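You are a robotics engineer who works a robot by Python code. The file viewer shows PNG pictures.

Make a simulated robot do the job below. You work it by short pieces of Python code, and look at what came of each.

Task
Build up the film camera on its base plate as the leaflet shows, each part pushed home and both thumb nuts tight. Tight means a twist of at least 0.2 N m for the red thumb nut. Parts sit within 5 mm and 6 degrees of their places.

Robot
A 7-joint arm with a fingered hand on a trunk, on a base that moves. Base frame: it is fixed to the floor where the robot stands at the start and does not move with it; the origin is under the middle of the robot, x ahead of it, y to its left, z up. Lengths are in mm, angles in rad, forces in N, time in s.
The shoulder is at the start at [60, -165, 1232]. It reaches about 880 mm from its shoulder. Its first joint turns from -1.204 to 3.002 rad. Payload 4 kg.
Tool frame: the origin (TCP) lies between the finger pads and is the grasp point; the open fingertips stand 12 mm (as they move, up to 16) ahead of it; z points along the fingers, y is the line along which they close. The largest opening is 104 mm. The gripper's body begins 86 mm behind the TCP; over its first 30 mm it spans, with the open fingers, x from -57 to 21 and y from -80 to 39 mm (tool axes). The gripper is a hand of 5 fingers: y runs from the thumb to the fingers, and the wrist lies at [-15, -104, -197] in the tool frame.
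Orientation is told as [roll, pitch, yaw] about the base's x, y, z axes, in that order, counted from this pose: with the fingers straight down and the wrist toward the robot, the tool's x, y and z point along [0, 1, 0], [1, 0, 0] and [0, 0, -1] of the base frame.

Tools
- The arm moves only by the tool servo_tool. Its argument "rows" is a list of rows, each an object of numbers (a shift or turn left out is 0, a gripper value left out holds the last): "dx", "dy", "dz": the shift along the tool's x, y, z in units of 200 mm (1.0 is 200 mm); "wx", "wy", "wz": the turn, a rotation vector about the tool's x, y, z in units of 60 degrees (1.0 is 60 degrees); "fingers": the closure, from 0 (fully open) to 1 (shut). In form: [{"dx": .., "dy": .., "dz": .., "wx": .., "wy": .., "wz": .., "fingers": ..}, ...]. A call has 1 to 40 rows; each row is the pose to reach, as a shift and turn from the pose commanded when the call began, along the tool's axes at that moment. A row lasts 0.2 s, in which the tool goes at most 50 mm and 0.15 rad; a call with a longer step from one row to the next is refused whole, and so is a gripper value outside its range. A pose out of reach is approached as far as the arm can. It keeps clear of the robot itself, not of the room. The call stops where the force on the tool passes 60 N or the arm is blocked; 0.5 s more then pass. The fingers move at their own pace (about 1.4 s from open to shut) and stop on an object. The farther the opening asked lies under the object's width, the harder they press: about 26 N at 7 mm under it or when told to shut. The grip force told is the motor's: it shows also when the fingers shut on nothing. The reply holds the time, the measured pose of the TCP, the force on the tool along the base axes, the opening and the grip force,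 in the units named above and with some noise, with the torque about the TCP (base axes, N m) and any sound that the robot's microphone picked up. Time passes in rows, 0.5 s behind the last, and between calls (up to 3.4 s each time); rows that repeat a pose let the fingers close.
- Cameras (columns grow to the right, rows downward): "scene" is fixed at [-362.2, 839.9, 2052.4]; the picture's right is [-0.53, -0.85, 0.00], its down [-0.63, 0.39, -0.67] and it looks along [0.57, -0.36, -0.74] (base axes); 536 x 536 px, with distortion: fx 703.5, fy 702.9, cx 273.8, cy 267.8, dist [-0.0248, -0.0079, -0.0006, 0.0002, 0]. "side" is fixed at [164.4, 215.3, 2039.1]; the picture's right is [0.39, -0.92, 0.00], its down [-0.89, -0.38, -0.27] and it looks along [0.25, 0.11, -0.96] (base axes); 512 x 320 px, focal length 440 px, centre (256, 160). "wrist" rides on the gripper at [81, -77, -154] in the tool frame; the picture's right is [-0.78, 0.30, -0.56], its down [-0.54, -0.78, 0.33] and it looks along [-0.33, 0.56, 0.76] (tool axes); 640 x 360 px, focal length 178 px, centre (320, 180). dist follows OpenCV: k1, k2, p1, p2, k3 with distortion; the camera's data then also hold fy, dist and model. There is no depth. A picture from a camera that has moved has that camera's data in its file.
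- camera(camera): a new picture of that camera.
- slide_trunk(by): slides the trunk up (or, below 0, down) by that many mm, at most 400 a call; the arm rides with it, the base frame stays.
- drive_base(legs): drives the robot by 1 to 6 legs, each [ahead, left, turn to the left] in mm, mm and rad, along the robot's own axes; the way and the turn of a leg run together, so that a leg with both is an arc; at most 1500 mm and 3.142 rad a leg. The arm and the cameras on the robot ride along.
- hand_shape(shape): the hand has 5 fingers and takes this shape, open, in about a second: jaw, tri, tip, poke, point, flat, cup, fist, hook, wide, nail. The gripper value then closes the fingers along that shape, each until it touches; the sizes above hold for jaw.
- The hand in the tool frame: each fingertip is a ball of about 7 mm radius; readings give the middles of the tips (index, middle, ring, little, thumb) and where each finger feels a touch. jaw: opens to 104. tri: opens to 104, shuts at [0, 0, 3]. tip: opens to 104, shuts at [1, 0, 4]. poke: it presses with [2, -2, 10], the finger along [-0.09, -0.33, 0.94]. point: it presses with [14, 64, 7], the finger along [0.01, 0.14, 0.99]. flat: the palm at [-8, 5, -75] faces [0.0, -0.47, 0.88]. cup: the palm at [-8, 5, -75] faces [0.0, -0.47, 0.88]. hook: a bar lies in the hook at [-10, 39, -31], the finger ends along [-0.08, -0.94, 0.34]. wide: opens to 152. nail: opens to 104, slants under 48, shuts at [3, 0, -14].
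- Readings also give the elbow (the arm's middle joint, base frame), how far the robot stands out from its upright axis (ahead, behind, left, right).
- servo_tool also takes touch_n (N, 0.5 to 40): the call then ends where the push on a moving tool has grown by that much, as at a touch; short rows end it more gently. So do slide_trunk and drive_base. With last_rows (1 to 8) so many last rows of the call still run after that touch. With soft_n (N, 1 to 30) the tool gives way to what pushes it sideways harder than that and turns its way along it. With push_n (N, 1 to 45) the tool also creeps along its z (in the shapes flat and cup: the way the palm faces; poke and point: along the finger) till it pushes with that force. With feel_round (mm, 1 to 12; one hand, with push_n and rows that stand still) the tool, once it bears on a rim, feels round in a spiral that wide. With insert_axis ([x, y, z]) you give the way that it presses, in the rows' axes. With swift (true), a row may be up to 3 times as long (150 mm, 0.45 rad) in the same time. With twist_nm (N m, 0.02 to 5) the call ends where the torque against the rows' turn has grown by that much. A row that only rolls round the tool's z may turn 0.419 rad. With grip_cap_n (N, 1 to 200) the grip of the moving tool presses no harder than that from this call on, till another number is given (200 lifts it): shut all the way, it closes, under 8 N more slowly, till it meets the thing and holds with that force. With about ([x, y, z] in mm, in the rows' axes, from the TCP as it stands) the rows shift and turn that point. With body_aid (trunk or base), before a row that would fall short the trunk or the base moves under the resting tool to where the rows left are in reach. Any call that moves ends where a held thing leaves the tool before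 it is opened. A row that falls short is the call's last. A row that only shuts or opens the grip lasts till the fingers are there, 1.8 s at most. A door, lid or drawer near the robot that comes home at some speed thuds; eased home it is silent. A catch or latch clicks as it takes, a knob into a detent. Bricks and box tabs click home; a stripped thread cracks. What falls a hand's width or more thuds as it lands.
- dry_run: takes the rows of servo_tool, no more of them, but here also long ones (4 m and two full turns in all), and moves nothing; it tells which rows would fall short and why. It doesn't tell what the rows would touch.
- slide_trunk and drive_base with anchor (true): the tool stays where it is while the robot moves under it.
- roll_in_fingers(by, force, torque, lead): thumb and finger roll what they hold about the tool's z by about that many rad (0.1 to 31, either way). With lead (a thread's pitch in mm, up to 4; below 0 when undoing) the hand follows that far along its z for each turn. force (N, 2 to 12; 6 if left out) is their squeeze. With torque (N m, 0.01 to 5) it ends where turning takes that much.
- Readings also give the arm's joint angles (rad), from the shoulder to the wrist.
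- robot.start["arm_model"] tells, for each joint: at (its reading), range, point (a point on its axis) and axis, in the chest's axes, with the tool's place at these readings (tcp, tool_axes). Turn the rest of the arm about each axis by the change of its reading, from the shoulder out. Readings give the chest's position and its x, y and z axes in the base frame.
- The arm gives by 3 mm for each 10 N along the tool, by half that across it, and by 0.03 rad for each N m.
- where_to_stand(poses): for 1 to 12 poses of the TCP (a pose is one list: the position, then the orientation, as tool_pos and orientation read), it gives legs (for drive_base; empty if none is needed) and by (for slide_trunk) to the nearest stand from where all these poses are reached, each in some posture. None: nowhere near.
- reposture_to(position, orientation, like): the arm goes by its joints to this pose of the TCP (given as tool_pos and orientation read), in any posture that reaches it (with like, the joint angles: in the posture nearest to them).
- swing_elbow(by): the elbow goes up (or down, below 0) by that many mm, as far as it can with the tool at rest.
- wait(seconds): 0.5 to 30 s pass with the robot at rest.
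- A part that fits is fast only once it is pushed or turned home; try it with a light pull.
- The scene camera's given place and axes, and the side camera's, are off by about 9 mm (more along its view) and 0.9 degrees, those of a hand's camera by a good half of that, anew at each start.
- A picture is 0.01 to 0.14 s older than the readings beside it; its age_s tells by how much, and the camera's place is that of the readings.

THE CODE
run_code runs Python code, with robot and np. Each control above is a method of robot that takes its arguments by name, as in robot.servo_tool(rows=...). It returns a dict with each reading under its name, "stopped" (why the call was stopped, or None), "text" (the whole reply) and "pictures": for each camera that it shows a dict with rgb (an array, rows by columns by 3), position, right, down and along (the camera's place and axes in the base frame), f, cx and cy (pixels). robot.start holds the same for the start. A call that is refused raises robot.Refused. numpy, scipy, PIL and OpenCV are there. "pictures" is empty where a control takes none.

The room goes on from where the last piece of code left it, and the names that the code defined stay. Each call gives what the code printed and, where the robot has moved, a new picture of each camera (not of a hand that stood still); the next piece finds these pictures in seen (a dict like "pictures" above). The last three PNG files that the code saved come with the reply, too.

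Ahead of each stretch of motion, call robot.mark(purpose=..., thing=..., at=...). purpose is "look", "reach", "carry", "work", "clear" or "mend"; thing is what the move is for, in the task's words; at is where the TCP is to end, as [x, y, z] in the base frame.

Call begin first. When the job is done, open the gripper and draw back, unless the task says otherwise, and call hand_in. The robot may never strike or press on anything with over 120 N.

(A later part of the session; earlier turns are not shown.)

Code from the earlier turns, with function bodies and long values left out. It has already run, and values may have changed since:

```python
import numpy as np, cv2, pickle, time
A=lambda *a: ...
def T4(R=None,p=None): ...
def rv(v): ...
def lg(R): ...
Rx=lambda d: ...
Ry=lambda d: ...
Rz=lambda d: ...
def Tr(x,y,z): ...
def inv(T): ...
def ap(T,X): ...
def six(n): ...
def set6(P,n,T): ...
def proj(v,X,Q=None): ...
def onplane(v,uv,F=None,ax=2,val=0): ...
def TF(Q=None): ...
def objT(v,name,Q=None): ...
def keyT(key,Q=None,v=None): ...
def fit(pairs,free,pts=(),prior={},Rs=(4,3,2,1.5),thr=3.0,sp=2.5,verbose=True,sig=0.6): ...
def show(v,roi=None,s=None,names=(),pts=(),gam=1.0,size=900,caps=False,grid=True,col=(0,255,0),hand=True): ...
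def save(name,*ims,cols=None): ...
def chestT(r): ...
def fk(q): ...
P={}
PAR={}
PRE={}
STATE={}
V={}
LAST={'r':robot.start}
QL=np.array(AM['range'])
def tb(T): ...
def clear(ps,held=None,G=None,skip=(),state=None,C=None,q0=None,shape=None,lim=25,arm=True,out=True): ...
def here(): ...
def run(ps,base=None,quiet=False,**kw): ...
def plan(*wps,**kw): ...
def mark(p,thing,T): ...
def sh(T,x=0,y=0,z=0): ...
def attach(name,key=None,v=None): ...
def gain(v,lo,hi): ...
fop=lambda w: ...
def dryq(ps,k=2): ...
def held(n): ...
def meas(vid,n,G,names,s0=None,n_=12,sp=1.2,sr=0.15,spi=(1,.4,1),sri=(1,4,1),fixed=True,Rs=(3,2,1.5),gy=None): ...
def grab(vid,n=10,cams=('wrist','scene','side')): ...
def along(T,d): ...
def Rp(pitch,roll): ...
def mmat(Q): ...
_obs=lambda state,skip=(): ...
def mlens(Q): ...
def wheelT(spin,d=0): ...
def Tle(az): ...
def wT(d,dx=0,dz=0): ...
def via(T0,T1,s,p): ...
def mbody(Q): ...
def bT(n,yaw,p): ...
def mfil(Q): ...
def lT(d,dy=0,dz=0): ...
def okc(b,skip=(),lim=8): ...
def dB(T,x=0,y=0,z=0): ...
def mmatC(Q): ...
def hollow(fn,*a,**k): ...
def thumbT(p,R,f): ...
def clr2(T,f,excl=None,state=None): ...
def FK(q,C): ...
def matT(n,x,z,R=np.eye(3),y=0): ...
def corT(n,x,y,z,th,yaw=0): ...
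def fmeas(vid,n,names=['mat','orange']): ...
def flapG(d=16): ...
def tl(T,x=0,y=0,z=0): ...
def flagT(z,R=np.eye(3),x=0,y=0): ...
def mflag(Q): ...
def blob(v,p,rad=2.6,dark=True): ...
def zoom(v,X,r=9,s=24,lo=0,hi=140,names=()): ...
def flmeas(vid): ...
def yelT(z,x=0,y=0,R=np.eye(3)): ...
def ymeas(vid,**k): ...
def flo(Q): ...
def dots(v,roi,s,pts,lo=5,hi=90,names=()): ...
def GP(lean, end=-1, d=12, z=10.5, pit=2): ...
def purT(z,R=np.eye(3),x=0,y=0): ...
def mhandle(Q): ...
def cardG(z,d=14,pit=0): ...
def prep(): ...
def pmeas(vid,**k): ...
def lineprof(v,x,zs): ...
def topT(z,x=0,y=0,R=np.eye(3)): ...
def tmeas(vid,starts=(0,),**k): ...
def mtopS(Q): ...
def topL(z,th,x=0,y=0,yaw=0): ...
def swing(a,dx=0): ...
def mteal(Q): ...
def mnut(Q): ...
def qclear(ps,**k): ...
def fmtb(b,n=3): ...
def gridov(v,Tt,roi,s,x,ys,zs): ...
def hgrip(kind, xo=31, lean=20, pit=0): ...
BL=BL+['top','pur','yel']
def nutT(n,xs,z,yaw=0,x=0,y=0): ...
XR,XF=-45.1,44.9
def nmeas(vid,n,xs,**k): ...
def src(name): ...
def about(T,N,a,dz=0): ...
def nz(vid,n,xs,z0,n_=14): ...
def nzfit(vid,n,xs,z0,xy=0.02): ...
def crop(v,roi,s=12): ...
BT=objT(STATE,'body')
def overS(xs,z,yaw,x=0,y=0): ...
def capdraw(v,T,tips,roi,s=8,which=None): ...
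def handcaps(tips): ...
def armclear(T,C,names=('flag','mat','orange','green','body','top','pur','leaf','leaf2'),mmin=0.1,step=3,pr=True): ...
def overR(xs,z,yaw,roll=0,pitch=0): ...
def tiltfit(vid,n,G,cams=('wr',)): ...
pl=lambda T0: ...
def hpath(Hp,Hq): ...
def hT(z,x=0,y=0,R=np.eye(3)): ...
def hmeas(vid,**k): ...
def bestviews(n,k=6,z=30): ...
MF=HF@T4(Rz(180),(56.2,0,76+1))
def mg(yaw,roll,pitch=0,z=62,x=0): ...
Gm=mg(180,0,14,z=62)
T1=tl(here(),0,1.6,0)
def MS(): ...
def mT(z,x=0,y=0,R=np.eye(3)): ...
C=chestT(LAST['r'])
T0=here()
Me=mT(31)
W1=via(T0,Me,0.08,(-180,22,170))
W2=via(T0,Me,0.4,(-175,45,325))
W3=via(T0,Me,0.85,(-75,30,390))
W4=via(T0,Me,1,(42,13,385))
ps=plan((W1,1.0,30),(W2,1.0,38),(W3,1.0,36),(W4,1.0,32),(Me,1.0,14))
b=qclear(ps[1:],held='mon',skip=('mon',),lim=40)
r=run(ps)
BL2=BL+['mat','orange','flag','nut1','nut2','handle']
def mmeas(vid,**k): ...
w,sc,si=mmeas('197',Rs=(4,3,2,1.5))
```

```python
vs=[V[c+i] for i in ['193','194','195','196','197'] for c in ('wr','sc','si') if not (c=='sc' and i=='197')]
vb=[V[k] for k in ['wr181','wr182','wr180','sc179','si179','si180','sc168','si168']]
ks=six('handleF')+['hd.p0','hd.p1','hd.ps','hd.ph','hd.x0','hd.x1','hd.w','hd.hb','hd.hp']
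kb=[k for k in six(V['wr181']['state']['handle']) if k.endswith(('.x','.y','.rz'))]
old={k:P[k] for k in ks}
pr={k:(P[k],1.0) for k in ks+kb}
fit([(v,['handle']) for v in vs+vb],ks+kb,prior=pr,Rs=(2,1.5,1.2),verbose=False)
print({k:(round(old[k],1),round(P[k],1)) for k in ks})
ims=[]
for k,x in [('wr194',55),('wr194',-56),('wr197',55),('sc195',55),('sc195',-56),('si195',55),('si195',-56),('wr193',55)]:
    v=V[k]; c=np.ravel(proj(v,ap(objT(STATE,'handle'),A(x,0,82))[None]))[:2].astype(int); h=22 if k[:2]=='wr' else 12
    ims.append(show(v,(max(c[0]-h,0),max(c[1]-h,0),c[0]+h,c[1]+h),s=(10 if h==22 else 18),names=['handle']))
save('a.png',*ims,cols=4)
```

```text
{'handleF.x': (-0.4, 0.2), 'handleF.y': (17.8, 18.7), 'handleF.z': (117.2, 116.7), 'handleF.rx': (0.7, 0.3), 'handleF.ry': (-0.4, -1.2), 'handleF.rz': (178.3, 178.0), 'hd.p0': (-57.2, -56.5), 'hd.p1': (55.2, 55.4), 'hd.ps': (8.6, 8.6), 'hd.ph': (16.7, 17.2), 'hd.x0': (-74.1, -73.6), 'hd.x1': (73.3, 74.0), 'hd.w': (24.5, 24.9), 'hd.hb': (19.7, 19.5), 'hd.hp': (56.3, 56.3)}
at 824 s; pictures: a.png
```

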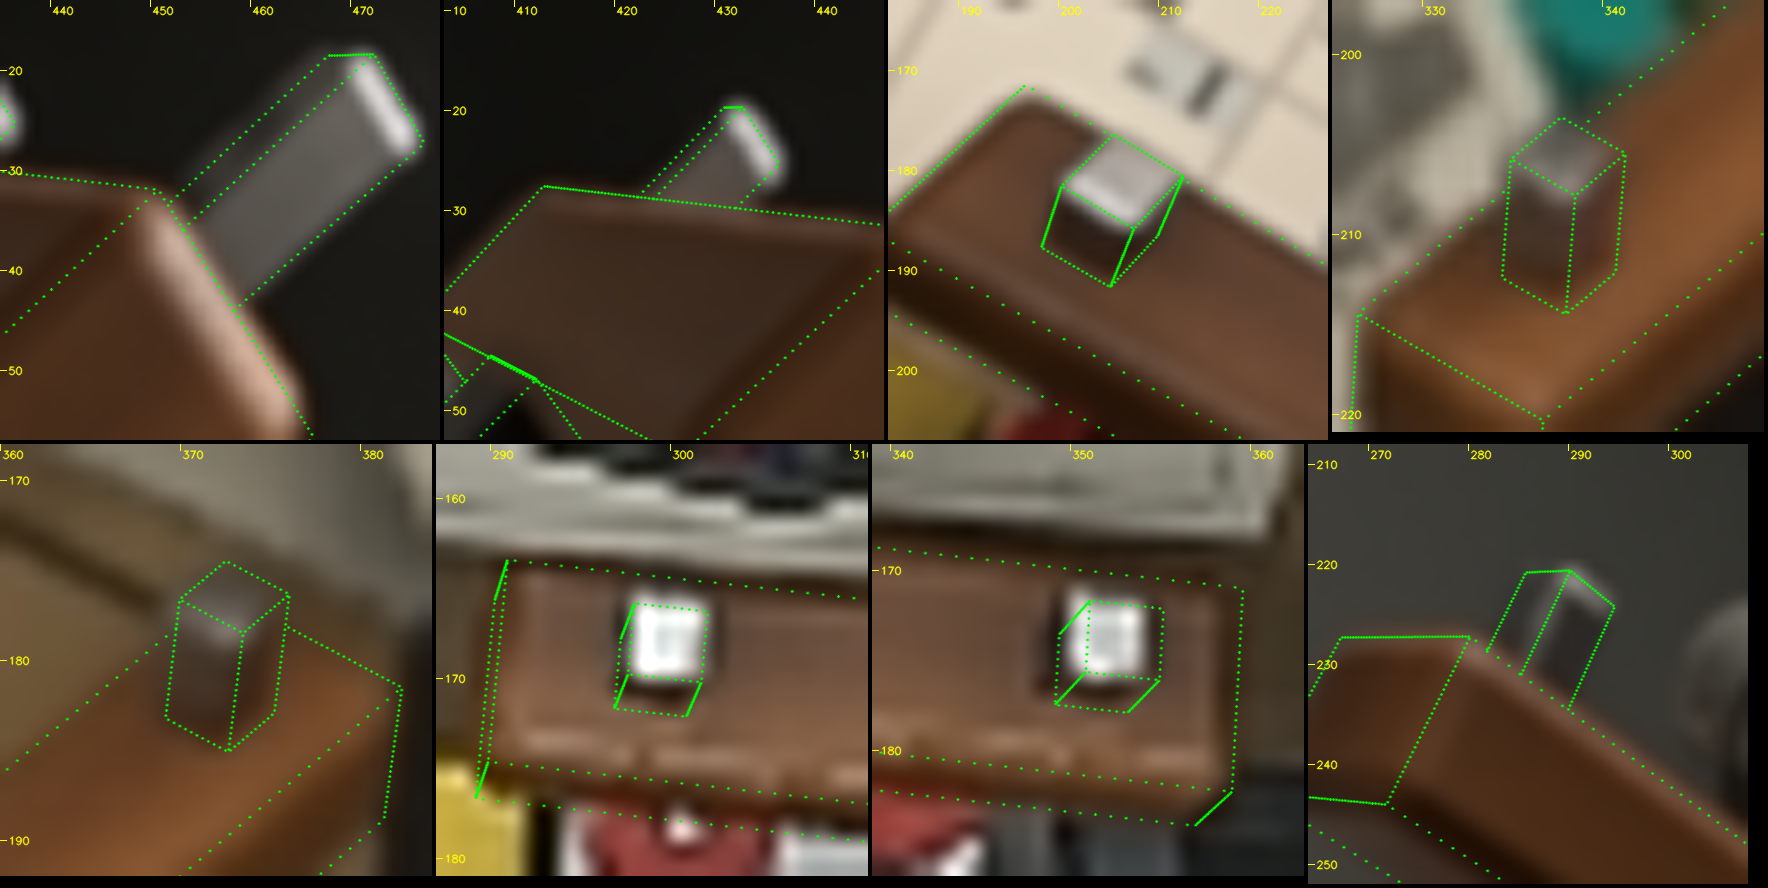

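```python
def cent(v,X,h=4,thr=0.5):
    c=np.ravel(proj(v,X[None]))[:2]; im=v['img'].astype(float).mean(2); x0,y0=int(c[0])-h,int(c[1])-h
    sub=im[y0:y0+2*h+1,x0:x0+2*h+1]; lo=np.percentile(sub,35); wgt=np.clip(sub-(lo+thr*(sub.max()-lo)*0.6),0,None); wgt=np.minimum(wgt,wgt.max()*0.6)
    yy,xx=np.mgrid[y0:y0+2*h+1,x0:x0+2*h+1]; return A((xx*wgt).sum()/wgt.sum(),(yy*wgt).sum()/wgt.sum()),c
H=objT(STATE,'handle'); ztop=P['hd.hp']+P['hd.hb']+P['hd.ph']
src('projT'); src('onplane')
for k in ['si193','si194','si195','si196']:
    for x in (P['hd.p1'],P['hd.p0']):
        m,c=cent(V[k],ap(H,A(x,0,ztop)),h=3); print(k,round(x),np.round(m,2),np.round(c,2))
# nuts' stud tips, same camera, lower
for k in ['si180','si183']:
    for xs in (XR,XF):
        m,c=cent(V[k],ap(BT,A(xs,17.9,115.8+13.5)),h=2); print(k,xs,np.round(m,2),np.round(c,2))
```

```text
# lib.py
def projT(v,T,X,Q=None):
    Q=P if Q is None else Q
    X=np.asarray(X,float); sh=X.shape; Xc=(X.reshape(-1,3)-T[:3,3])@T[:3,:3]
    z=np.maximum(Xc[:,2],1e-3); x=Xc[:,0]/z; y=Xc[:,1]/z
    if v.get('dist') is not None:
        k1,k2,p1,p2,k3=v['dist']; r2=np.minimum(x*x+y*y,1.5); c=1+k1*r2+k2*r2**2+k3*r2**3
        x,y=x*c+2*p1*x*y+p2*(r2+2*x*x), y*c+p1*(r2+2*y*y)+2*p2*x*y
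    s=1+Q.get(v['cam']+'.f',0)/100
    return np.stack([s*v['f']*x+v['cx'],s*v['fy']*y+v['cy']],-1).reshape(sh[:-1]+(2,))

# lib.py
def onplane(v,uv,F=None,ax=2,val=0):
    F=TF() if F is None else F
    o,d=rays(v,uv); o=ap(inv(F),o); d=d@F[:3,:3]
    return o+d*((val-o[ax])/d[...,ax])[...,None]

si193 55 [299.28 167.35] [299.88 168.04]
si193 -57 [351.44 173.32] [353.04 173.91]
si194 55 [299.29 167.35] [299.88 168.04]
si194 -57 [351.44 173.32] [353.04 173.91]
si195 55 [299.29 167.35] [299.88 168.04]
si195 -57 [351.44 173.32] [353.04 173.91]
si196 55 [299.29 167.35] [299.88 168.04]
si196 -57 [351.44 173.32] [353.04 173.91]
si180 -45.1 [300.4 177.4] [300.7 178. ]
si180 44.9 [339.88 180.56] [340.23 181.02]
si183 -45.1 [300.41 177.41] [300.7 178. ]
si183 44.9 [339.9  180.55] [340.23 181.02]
at 824 s; pictures: none, as the robot has not moved
```

```python
zt=tb(H@Tr(0,0,ztop))[2,3]; print(zt)
for uv in [(299.79-.18,167.85+.04),(351.94-.18,173.82+.04)]:
    X=onplane(V['si195'],A(*uv)[None],val=zt); print(np.round(X,1), np.round(ap(inv(BT)@TF(),X),1))
for x in (P['hd.p1'],P['hd.p0']): print('model',np.round(ap(inv(BT)@H,A(x,0,ztop)),1))
P['hd.p0']=-55; P['hd.p1']=55; P['hd.x0']=-73; P['hd.x1']=73; P['hd.ps']=9
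ks=six('handleF')+['hd.ph','hd.w','hd.hb','hd.hp']
pr={k:(P[k],1.0) for k in ks+kb}; pr['handleF.x']=(-0.1,0.4); pr['handleF.y']=(17.9,0.4)
fit([(v,['handle']) for v in vs+vb],ks+kb,prior=pr,Rs=(2,1.5,1.2),verbose=False)
print({k:round(P[k],1) for k in ks}); H=objT(STATE,'handle'); ztop=P['hd.hp']+P['hd.hb']+P['hd.ph']
for x in (P['hd.p1'],P['hd.p0']): print('model',np.round(ap(inv(BT)@H,A(x,0,ztop)),1))
ims=[]
for k,x in [('wr194',55),('wr197',-66),('wr197',55),('sc195',55),('sc195',-56),('si195',55),('si195',-56),('wr193',55)]:
    v=V[k]; c=np.ravel(proj(v,ap(objT(STATE,'handle'),A(x,0,82))[None]))[:2].astype(int); h=22 if k[:2]=='wr' else 12
    ims.append(show(v,(max(c[0]-h,0),max(c[1]-h,0),c[0]+h,c[1]+h),s=(10 if h==22 else 18),names=['handle']))
save('a.png',*ims,cols=4)
```

```text
278.73194347914864
[[-54.7  16.4 278.7]] [[-55.4  19.7 209.7]]
[[ 55.   11.8 278.7]] [[ 54.2  15.4 209.7]]
model [-54.8  19.4 209.9]
model [ 57.   15.5 209.5]
{'handleF.x': 0.2, 'handleF.y': 18.6, 'handleF.z': 116.7, 'handleF.rx': -0.0, 'handleF.ry': -1.2, 'handleF.rz': 177.8, 'hd.ph': 17.2, 'hd.w': 24.8, 'hd.hb': 19.7, 'hd.hp': 56.3}
model [-54.8  19.6 209.8]
model [ 55.1  15.3 209.8]
at 824 s; pictures: a.png
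```

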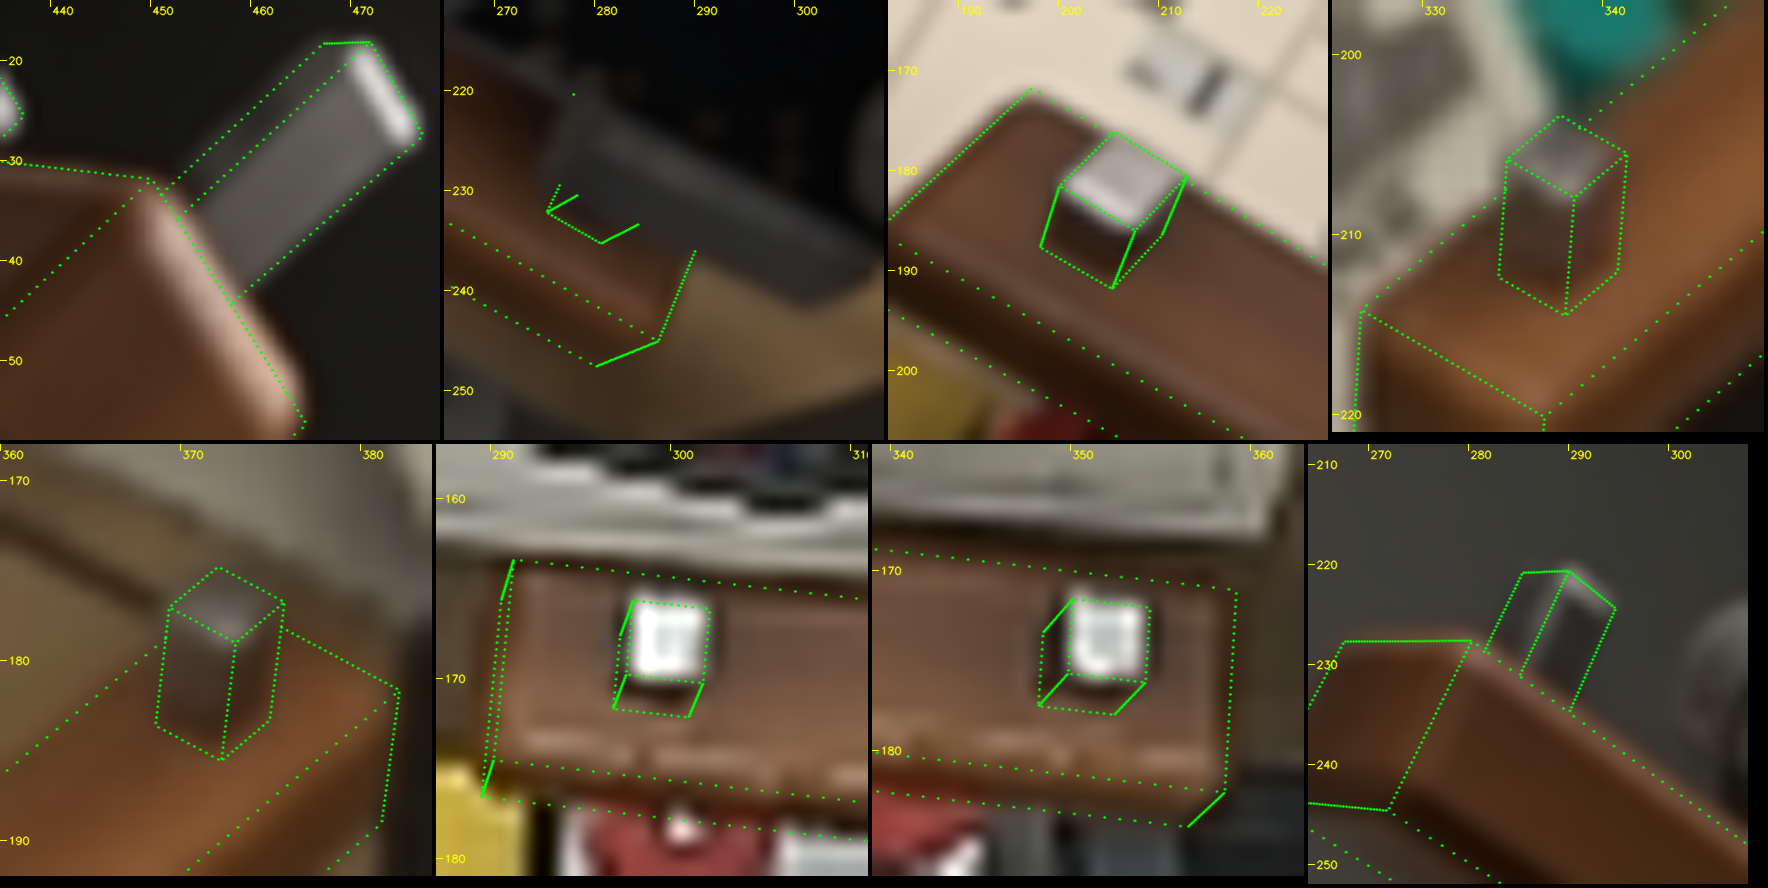

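```python
def MS(): return objT(STATE,'handle')@Tr(P['hd.p0']+0.4,0,P['hd.hp']+P['hd.hb'])
print(np.round(inv(BT)@MS(),3))
Rt=Rx(5.5)@Ry(-5.5)
T1=mT(21.5,-1.4,-1.4,Rt)
ps=plan((T1,1.0,4))
print(fmtb(qclear(ps,held='mon',skip=('mon',))))
r=run(ps)
w,sc,si=mmeas('198',n_=18)
```

```text
[[ -1.    -0.04  -0.    54.72]
 [  0.04  -1.    -0.01  15.54]
 [  0.    -0.01   1.   192.62]
 [  0.     0.     0.     1.  ]]
handle* 4(HELD)
t 825.9 stop:None | tcp [ 45.8   4.4 345.2] F [ 0.8  0.1 -2.2] M [-0.01  0.03 -0.01] open 16.0 grip 26.0 {'touch': [[7.2, 10.3, 3.0], [-9.7, 9.9, 3.3], None, None, [-1.8, -14.5, 2.9]]}
loc [-0.46  0.8   0.93 -0.07  0.13 -0.25] inhand [ 0.91 -0.24 -0.35 -0.27 -1.12  1.19]
mon-seat [-1.24 -1.84 22.43] [ 5.56 -6.36 -1.28]
at 826 s; pictures: scene, wrist, side, a.png, b.png
```

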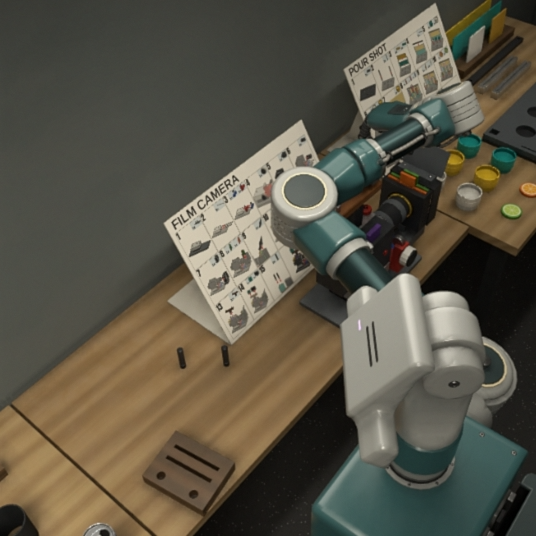

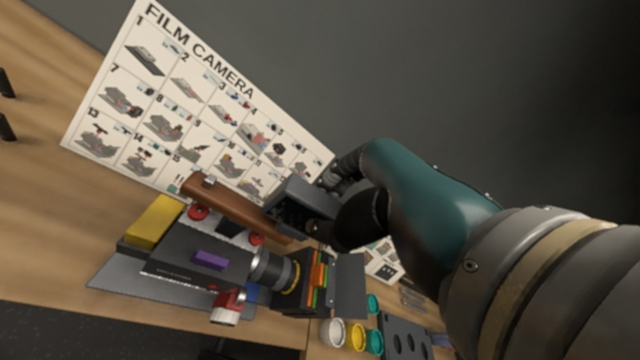

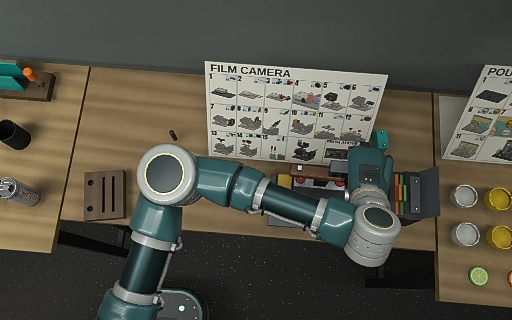

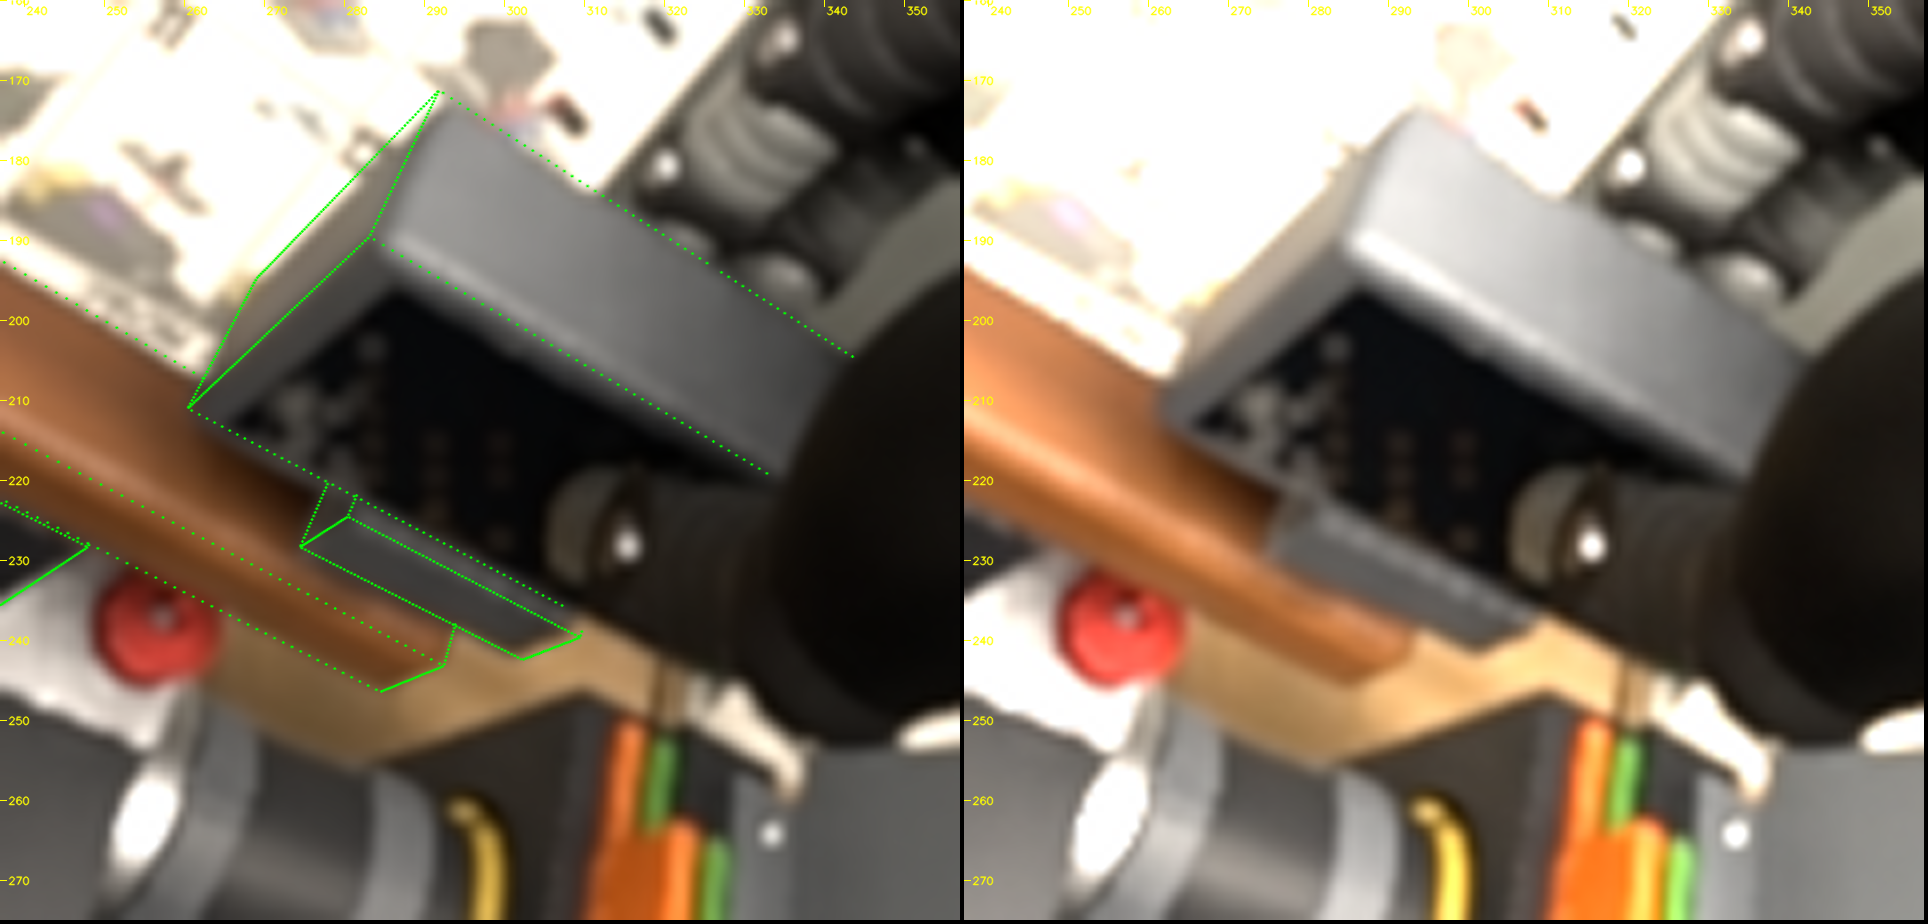

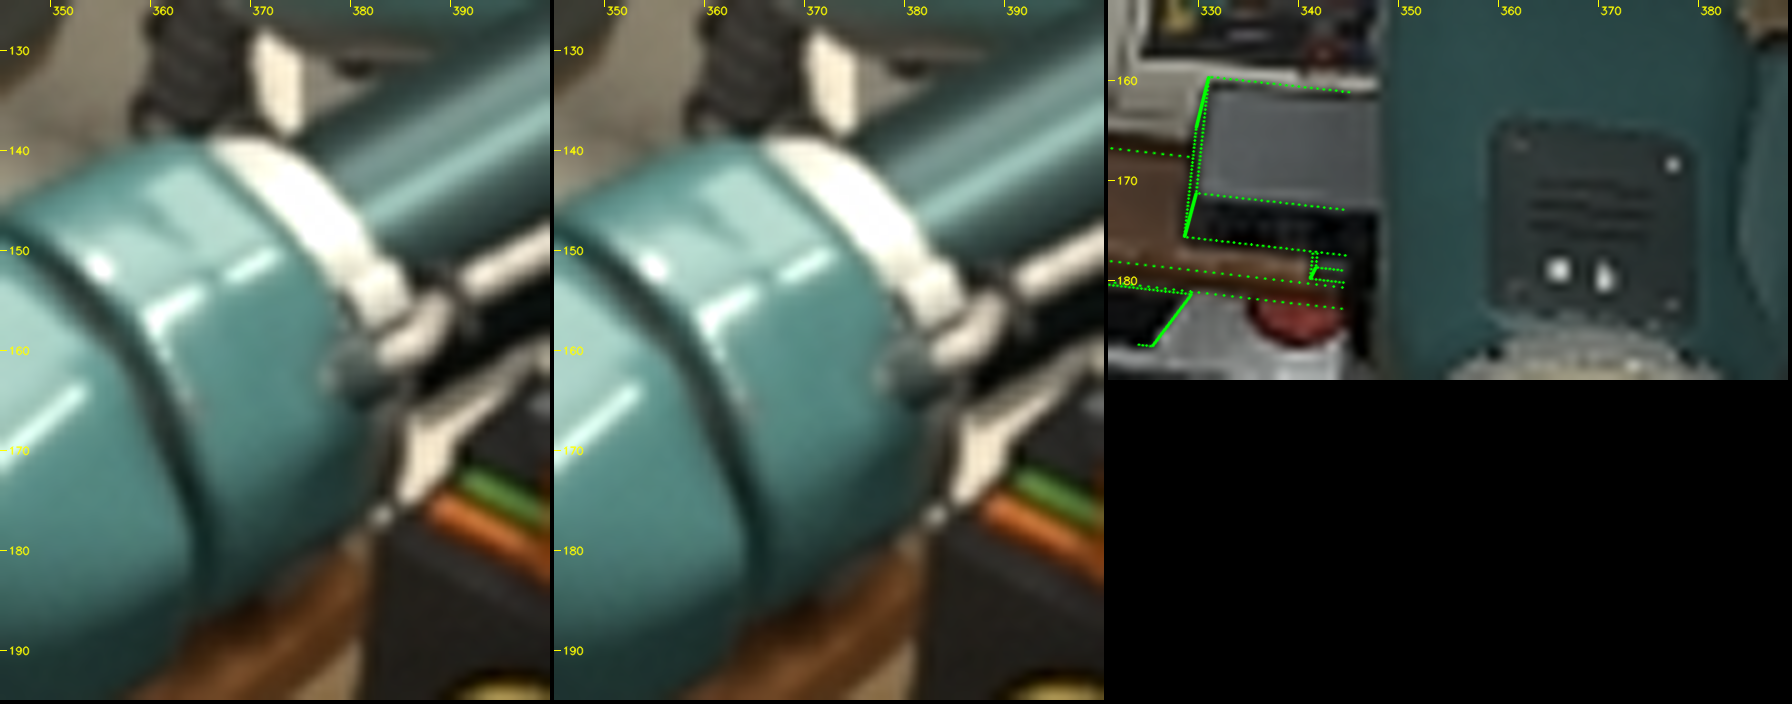

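```python
Rt=rv(np.radians([5.5,-5.8,-0.3]))
ps=[(mT(z,-1.5,-1.0,Rt),1.0) for z in [21.2,20,19,18.2,17.5,16.8,16.1,15.4,14.7,14,13.3]]
mark('carry','monitor',mT(0))
r=run(ps,touch_n=1.5)
w,sc,si=mmeas('199',n_=14,spi=(.5,.4,.5),sri=(1.5,1.5,1.5))
```

```text
t 828.1 stop:stopped in row 8: the force on the tool changed by as much as was asked; the commanded pose now lies on the row's line, as far along as the tool got | tcp [ 46.1   5.2 340.7] F [-0.6  0.7 -1.1] M [-0.01 -0.03  0.01] open 16.0 grip 26.1 {'touch': [[6.4, 9.6, 2.8], [-10.1, 9.9, 3.7], None, None, [-1.7, -14.2, 3.1]], 'stopped in row 8': "the force on the tool changed by as much as was asked; the commanded pose now lies on the row's line, as far along as the tool got"}
loc [-0.28  0.36  1.05  0.02  0.16 -0.19] inhand [ 0.29 -0.01 -0.01  0.29 -0.23 -0.06]
mon-seat [-1.53 -2.04 17.55] [ 4.87 -6.1  -0.27]
at 828 s; pictures: scene, wrist, side, a.png, b.png
```

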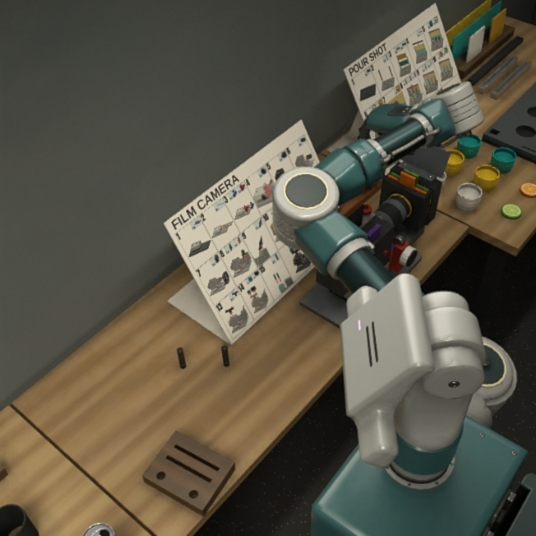

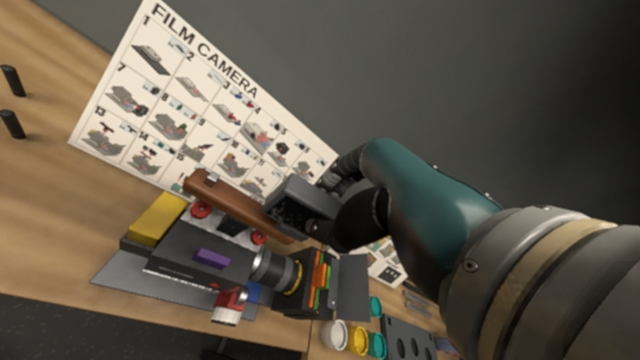

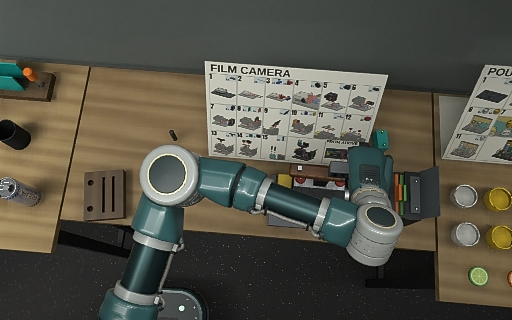

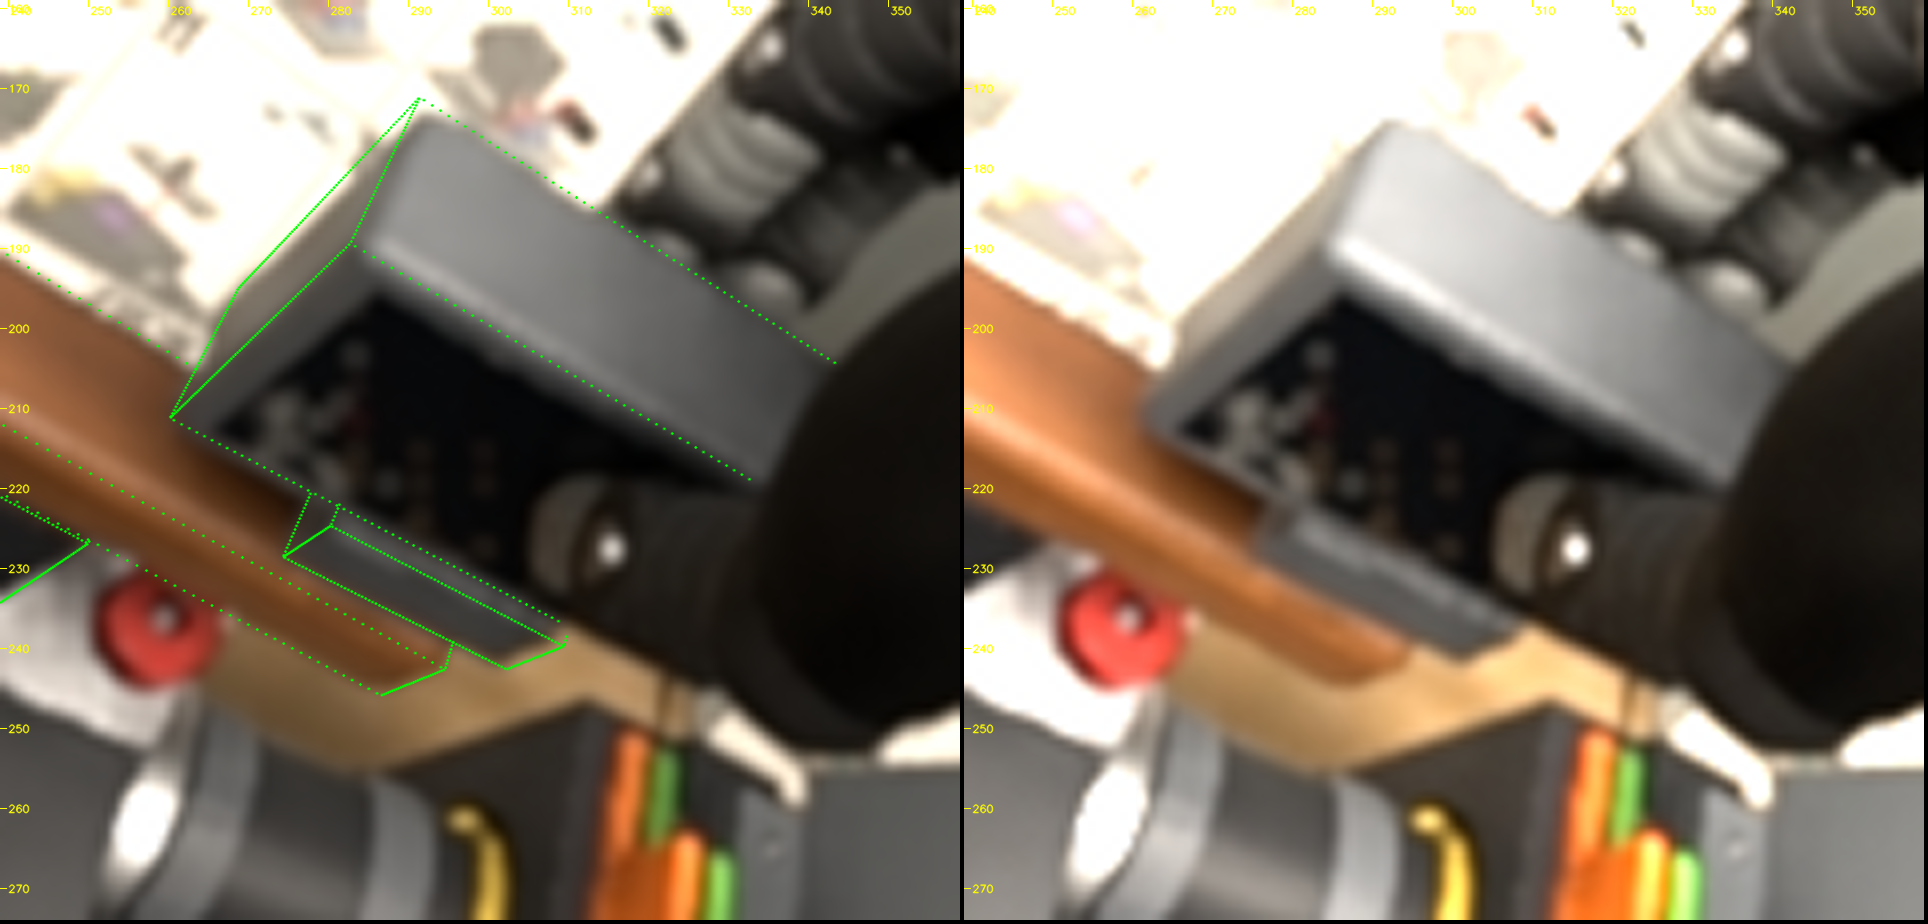

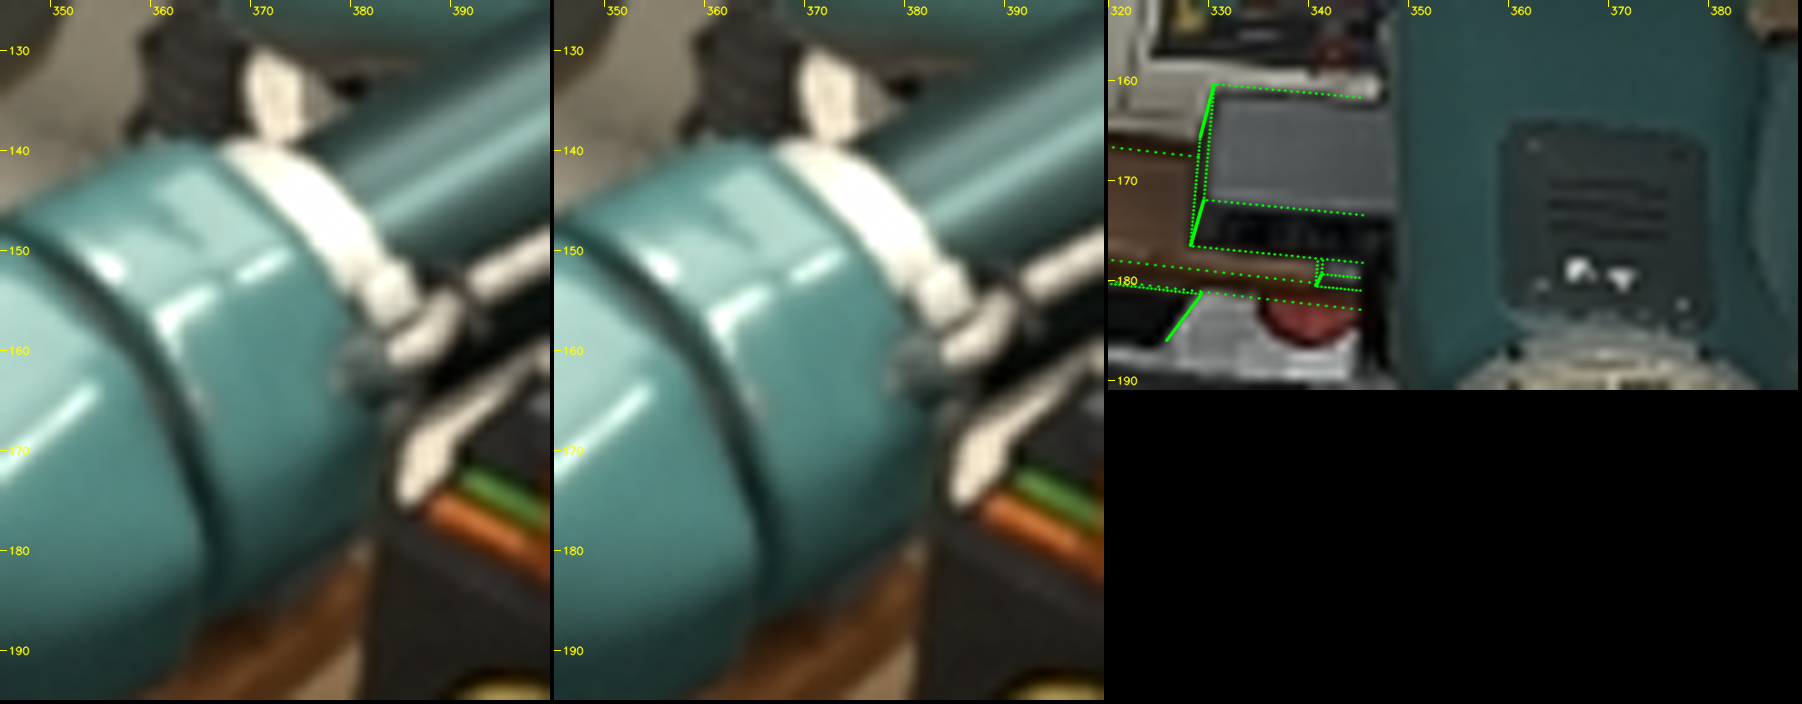

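```python
T0=here(); ax=-(held('mon')[:3,2])
ps=[(sh(T0,x=2.2*s,y=2.8*s),1.0) for s in np.linspace(1/7,1,7)]
r=run(ps,push_n=1.0,insert_axis=[float(a) for a in ax])
w,sc,si=mmeas('200',n_=14,spi=(.6,.4,.5),sri=(2,2,2))
```

```text
t 829.7 stop:None | tcp [ 48.6   8.  339.8] F [-0.7  0.2 -0.9] M [-0.    0.03  0.  ] open 16.0 grip 25.6 {'touch': [[6.4, 10.6, 3.0], [-9.8, 9.0, 2.7], None, None, [-0.5, -14.0, 3.4]]}
loc [ 0.58  0.44  0.67  0.03  0.24 -0.15] inhand [ 0.22 -0.21 -0.19  0.7   0.35  0.33]
mon-seat [-0.44  0.2  17.12] [ 4.12 -5.72 -0.56]
at 830 s; pictures: scene, wrist, side, a.png, b.png
```

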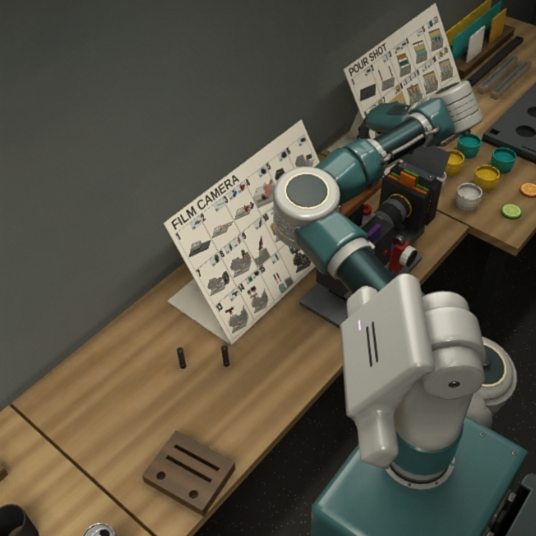

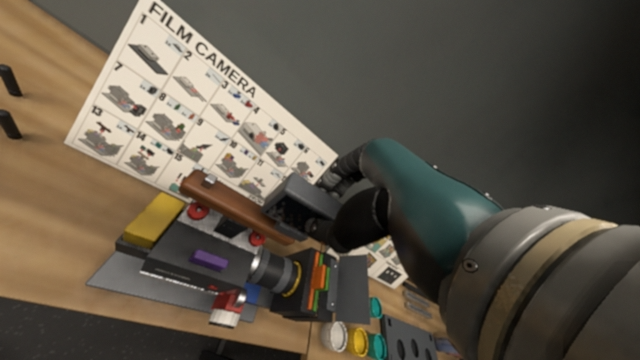

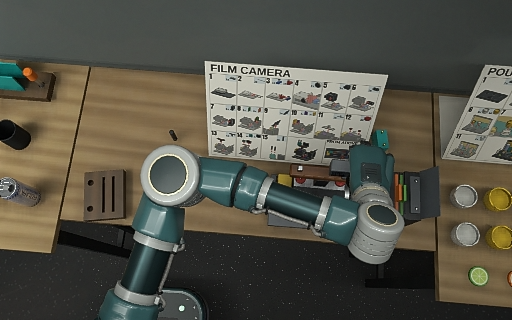

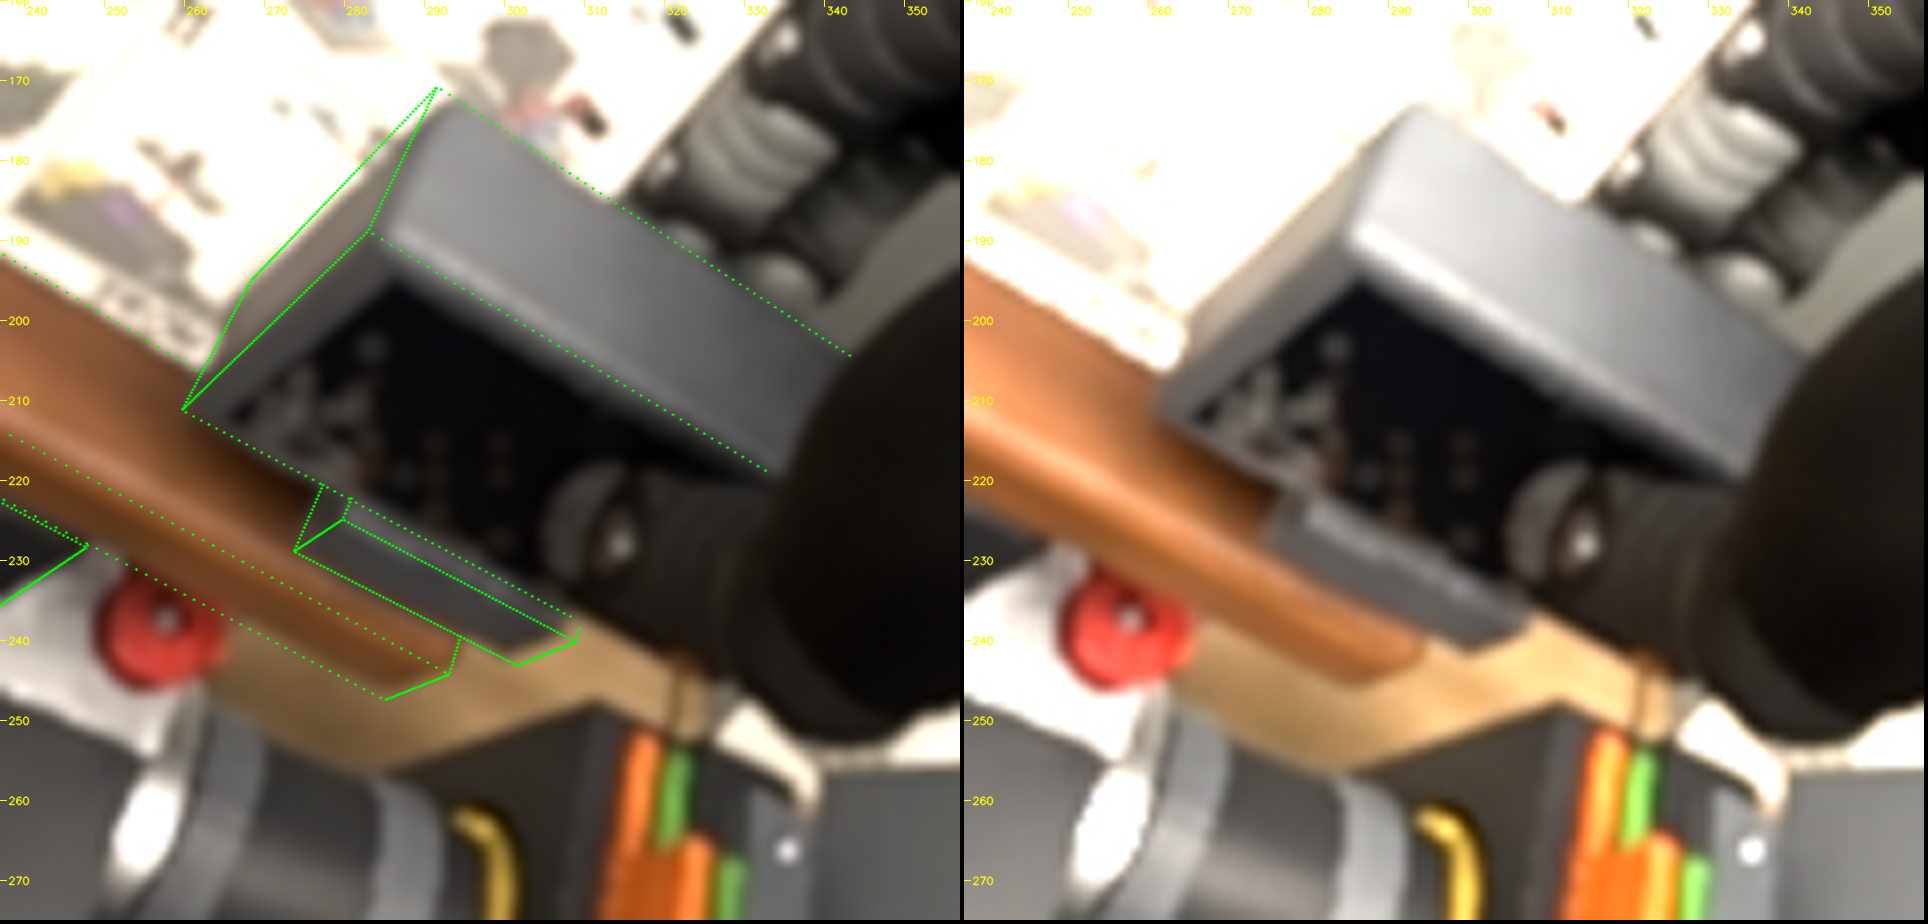

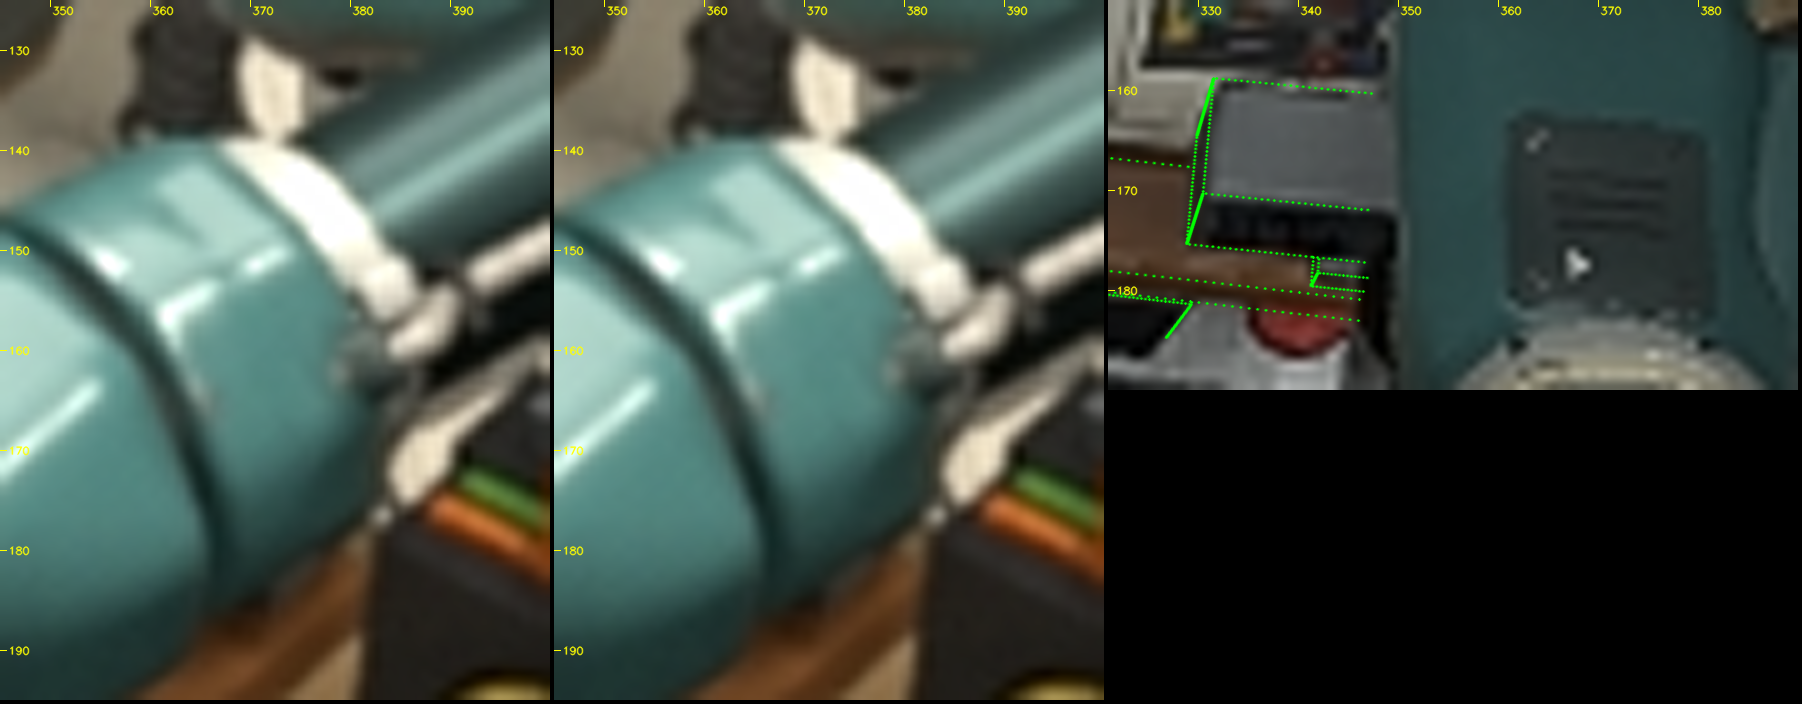

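```python
def hfit(vid,keep=False):
    key='handleV'+vid; PAR[key]='@body'; PRE[key]=inv(BT)@keyT0; set6(P,key,np.eye(4))
    vs_=[V[c+vid] for c in('wr','sc','si')]
    for v in vs_: v['state']['handle']=key
    return key,vs_
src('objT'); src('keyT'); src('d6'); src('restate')
```

```text
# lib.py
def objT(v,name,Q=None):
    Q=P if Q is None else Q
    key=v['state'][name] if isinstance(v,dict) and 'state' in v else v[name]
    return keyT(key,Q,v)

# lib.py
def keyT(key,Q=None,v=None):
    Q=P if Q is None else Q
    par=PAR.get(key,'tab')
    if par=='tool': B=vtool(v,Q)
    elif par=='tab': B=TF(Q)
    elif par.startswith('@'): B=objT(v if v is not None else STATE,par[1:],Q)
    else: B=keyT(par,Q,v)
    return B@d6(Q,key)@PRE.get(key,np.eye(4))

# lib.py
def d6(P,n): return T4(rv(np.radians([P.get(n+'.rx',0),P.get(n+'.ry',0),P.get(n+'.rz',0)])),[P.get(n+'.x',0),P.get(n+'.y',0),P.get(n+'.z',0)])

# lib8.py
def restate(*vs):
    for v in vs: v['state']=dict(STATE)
at 830 s; pictures: none, as the robot has not moved
```

```python
def hfit(vid,keep=False,sr=1.5):
    key='handleV'+vid; PAR[key]='handleF'; PRE.pop(key,None); set6(P,key,np.eye(4))
    vs_=[V[c+vid] for c in('wr','sc','si')]
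    for v in vs_: v['state']['handle']=key
    ks=six(key); pr={k:(0,(.3,.3,.2,sr,sr,sr)[i]) for i,k in enumerate(ks)}
    fit([(v,['handle']) for v in vs_],ks,prior=pr,Rs=(2,1.5,1.2),verbose=False)
    Hh=keyT(key); zt=P['hd.hp']+P['hd.hb']+P['hd.ph']
    m,c=cent(V['si'+vid],ap(Hh,A(55,0,zt)),h=3)
    print(vid,np.round([P[k] for k in ks],2),'front pin',np.round(ap(inv(BT)@Hh,A(-55,0,zt)),2),'rear',np.round(ap(inv(BT)@Hh,A(55,0,zt)),2),'side centroid',np.round(m,2))
    if keep: STATE['handle']=key
for vid in ['197','198','199','200']: hfit(vid)
```

```text
197 [-0.06  0.19 -0.03  0.32  0.22 -0.32] front pin [ 54.82  15.33 209.96] rear [-55.07  20.22 209.56] side centroid [299.31 167.34]
198 [ 0.13  0.09 -0.03  0.24  0.37 -0.37] front pin [ 54.38  15.26 210.09] rear [-55.5   20.26 209.41] side centroid [299.31 167.35]
199 [ 0.29  0.11 -0.06  0.28  0.12 -0.12] front pin [ 54.65  15.55 209.83] rear [-55.26  20.05 209.62] side centroid [299.49 167.49]
200 [ 0.21  0.1  -0.05  0.5  -0.64  1.  ] front pin [ 55.98  16.95 209.12] rear [-53.99  19.3  210.34] side centroid [299.83 167.64]
at 830 s; pictures: none, as the robot has not moved
```

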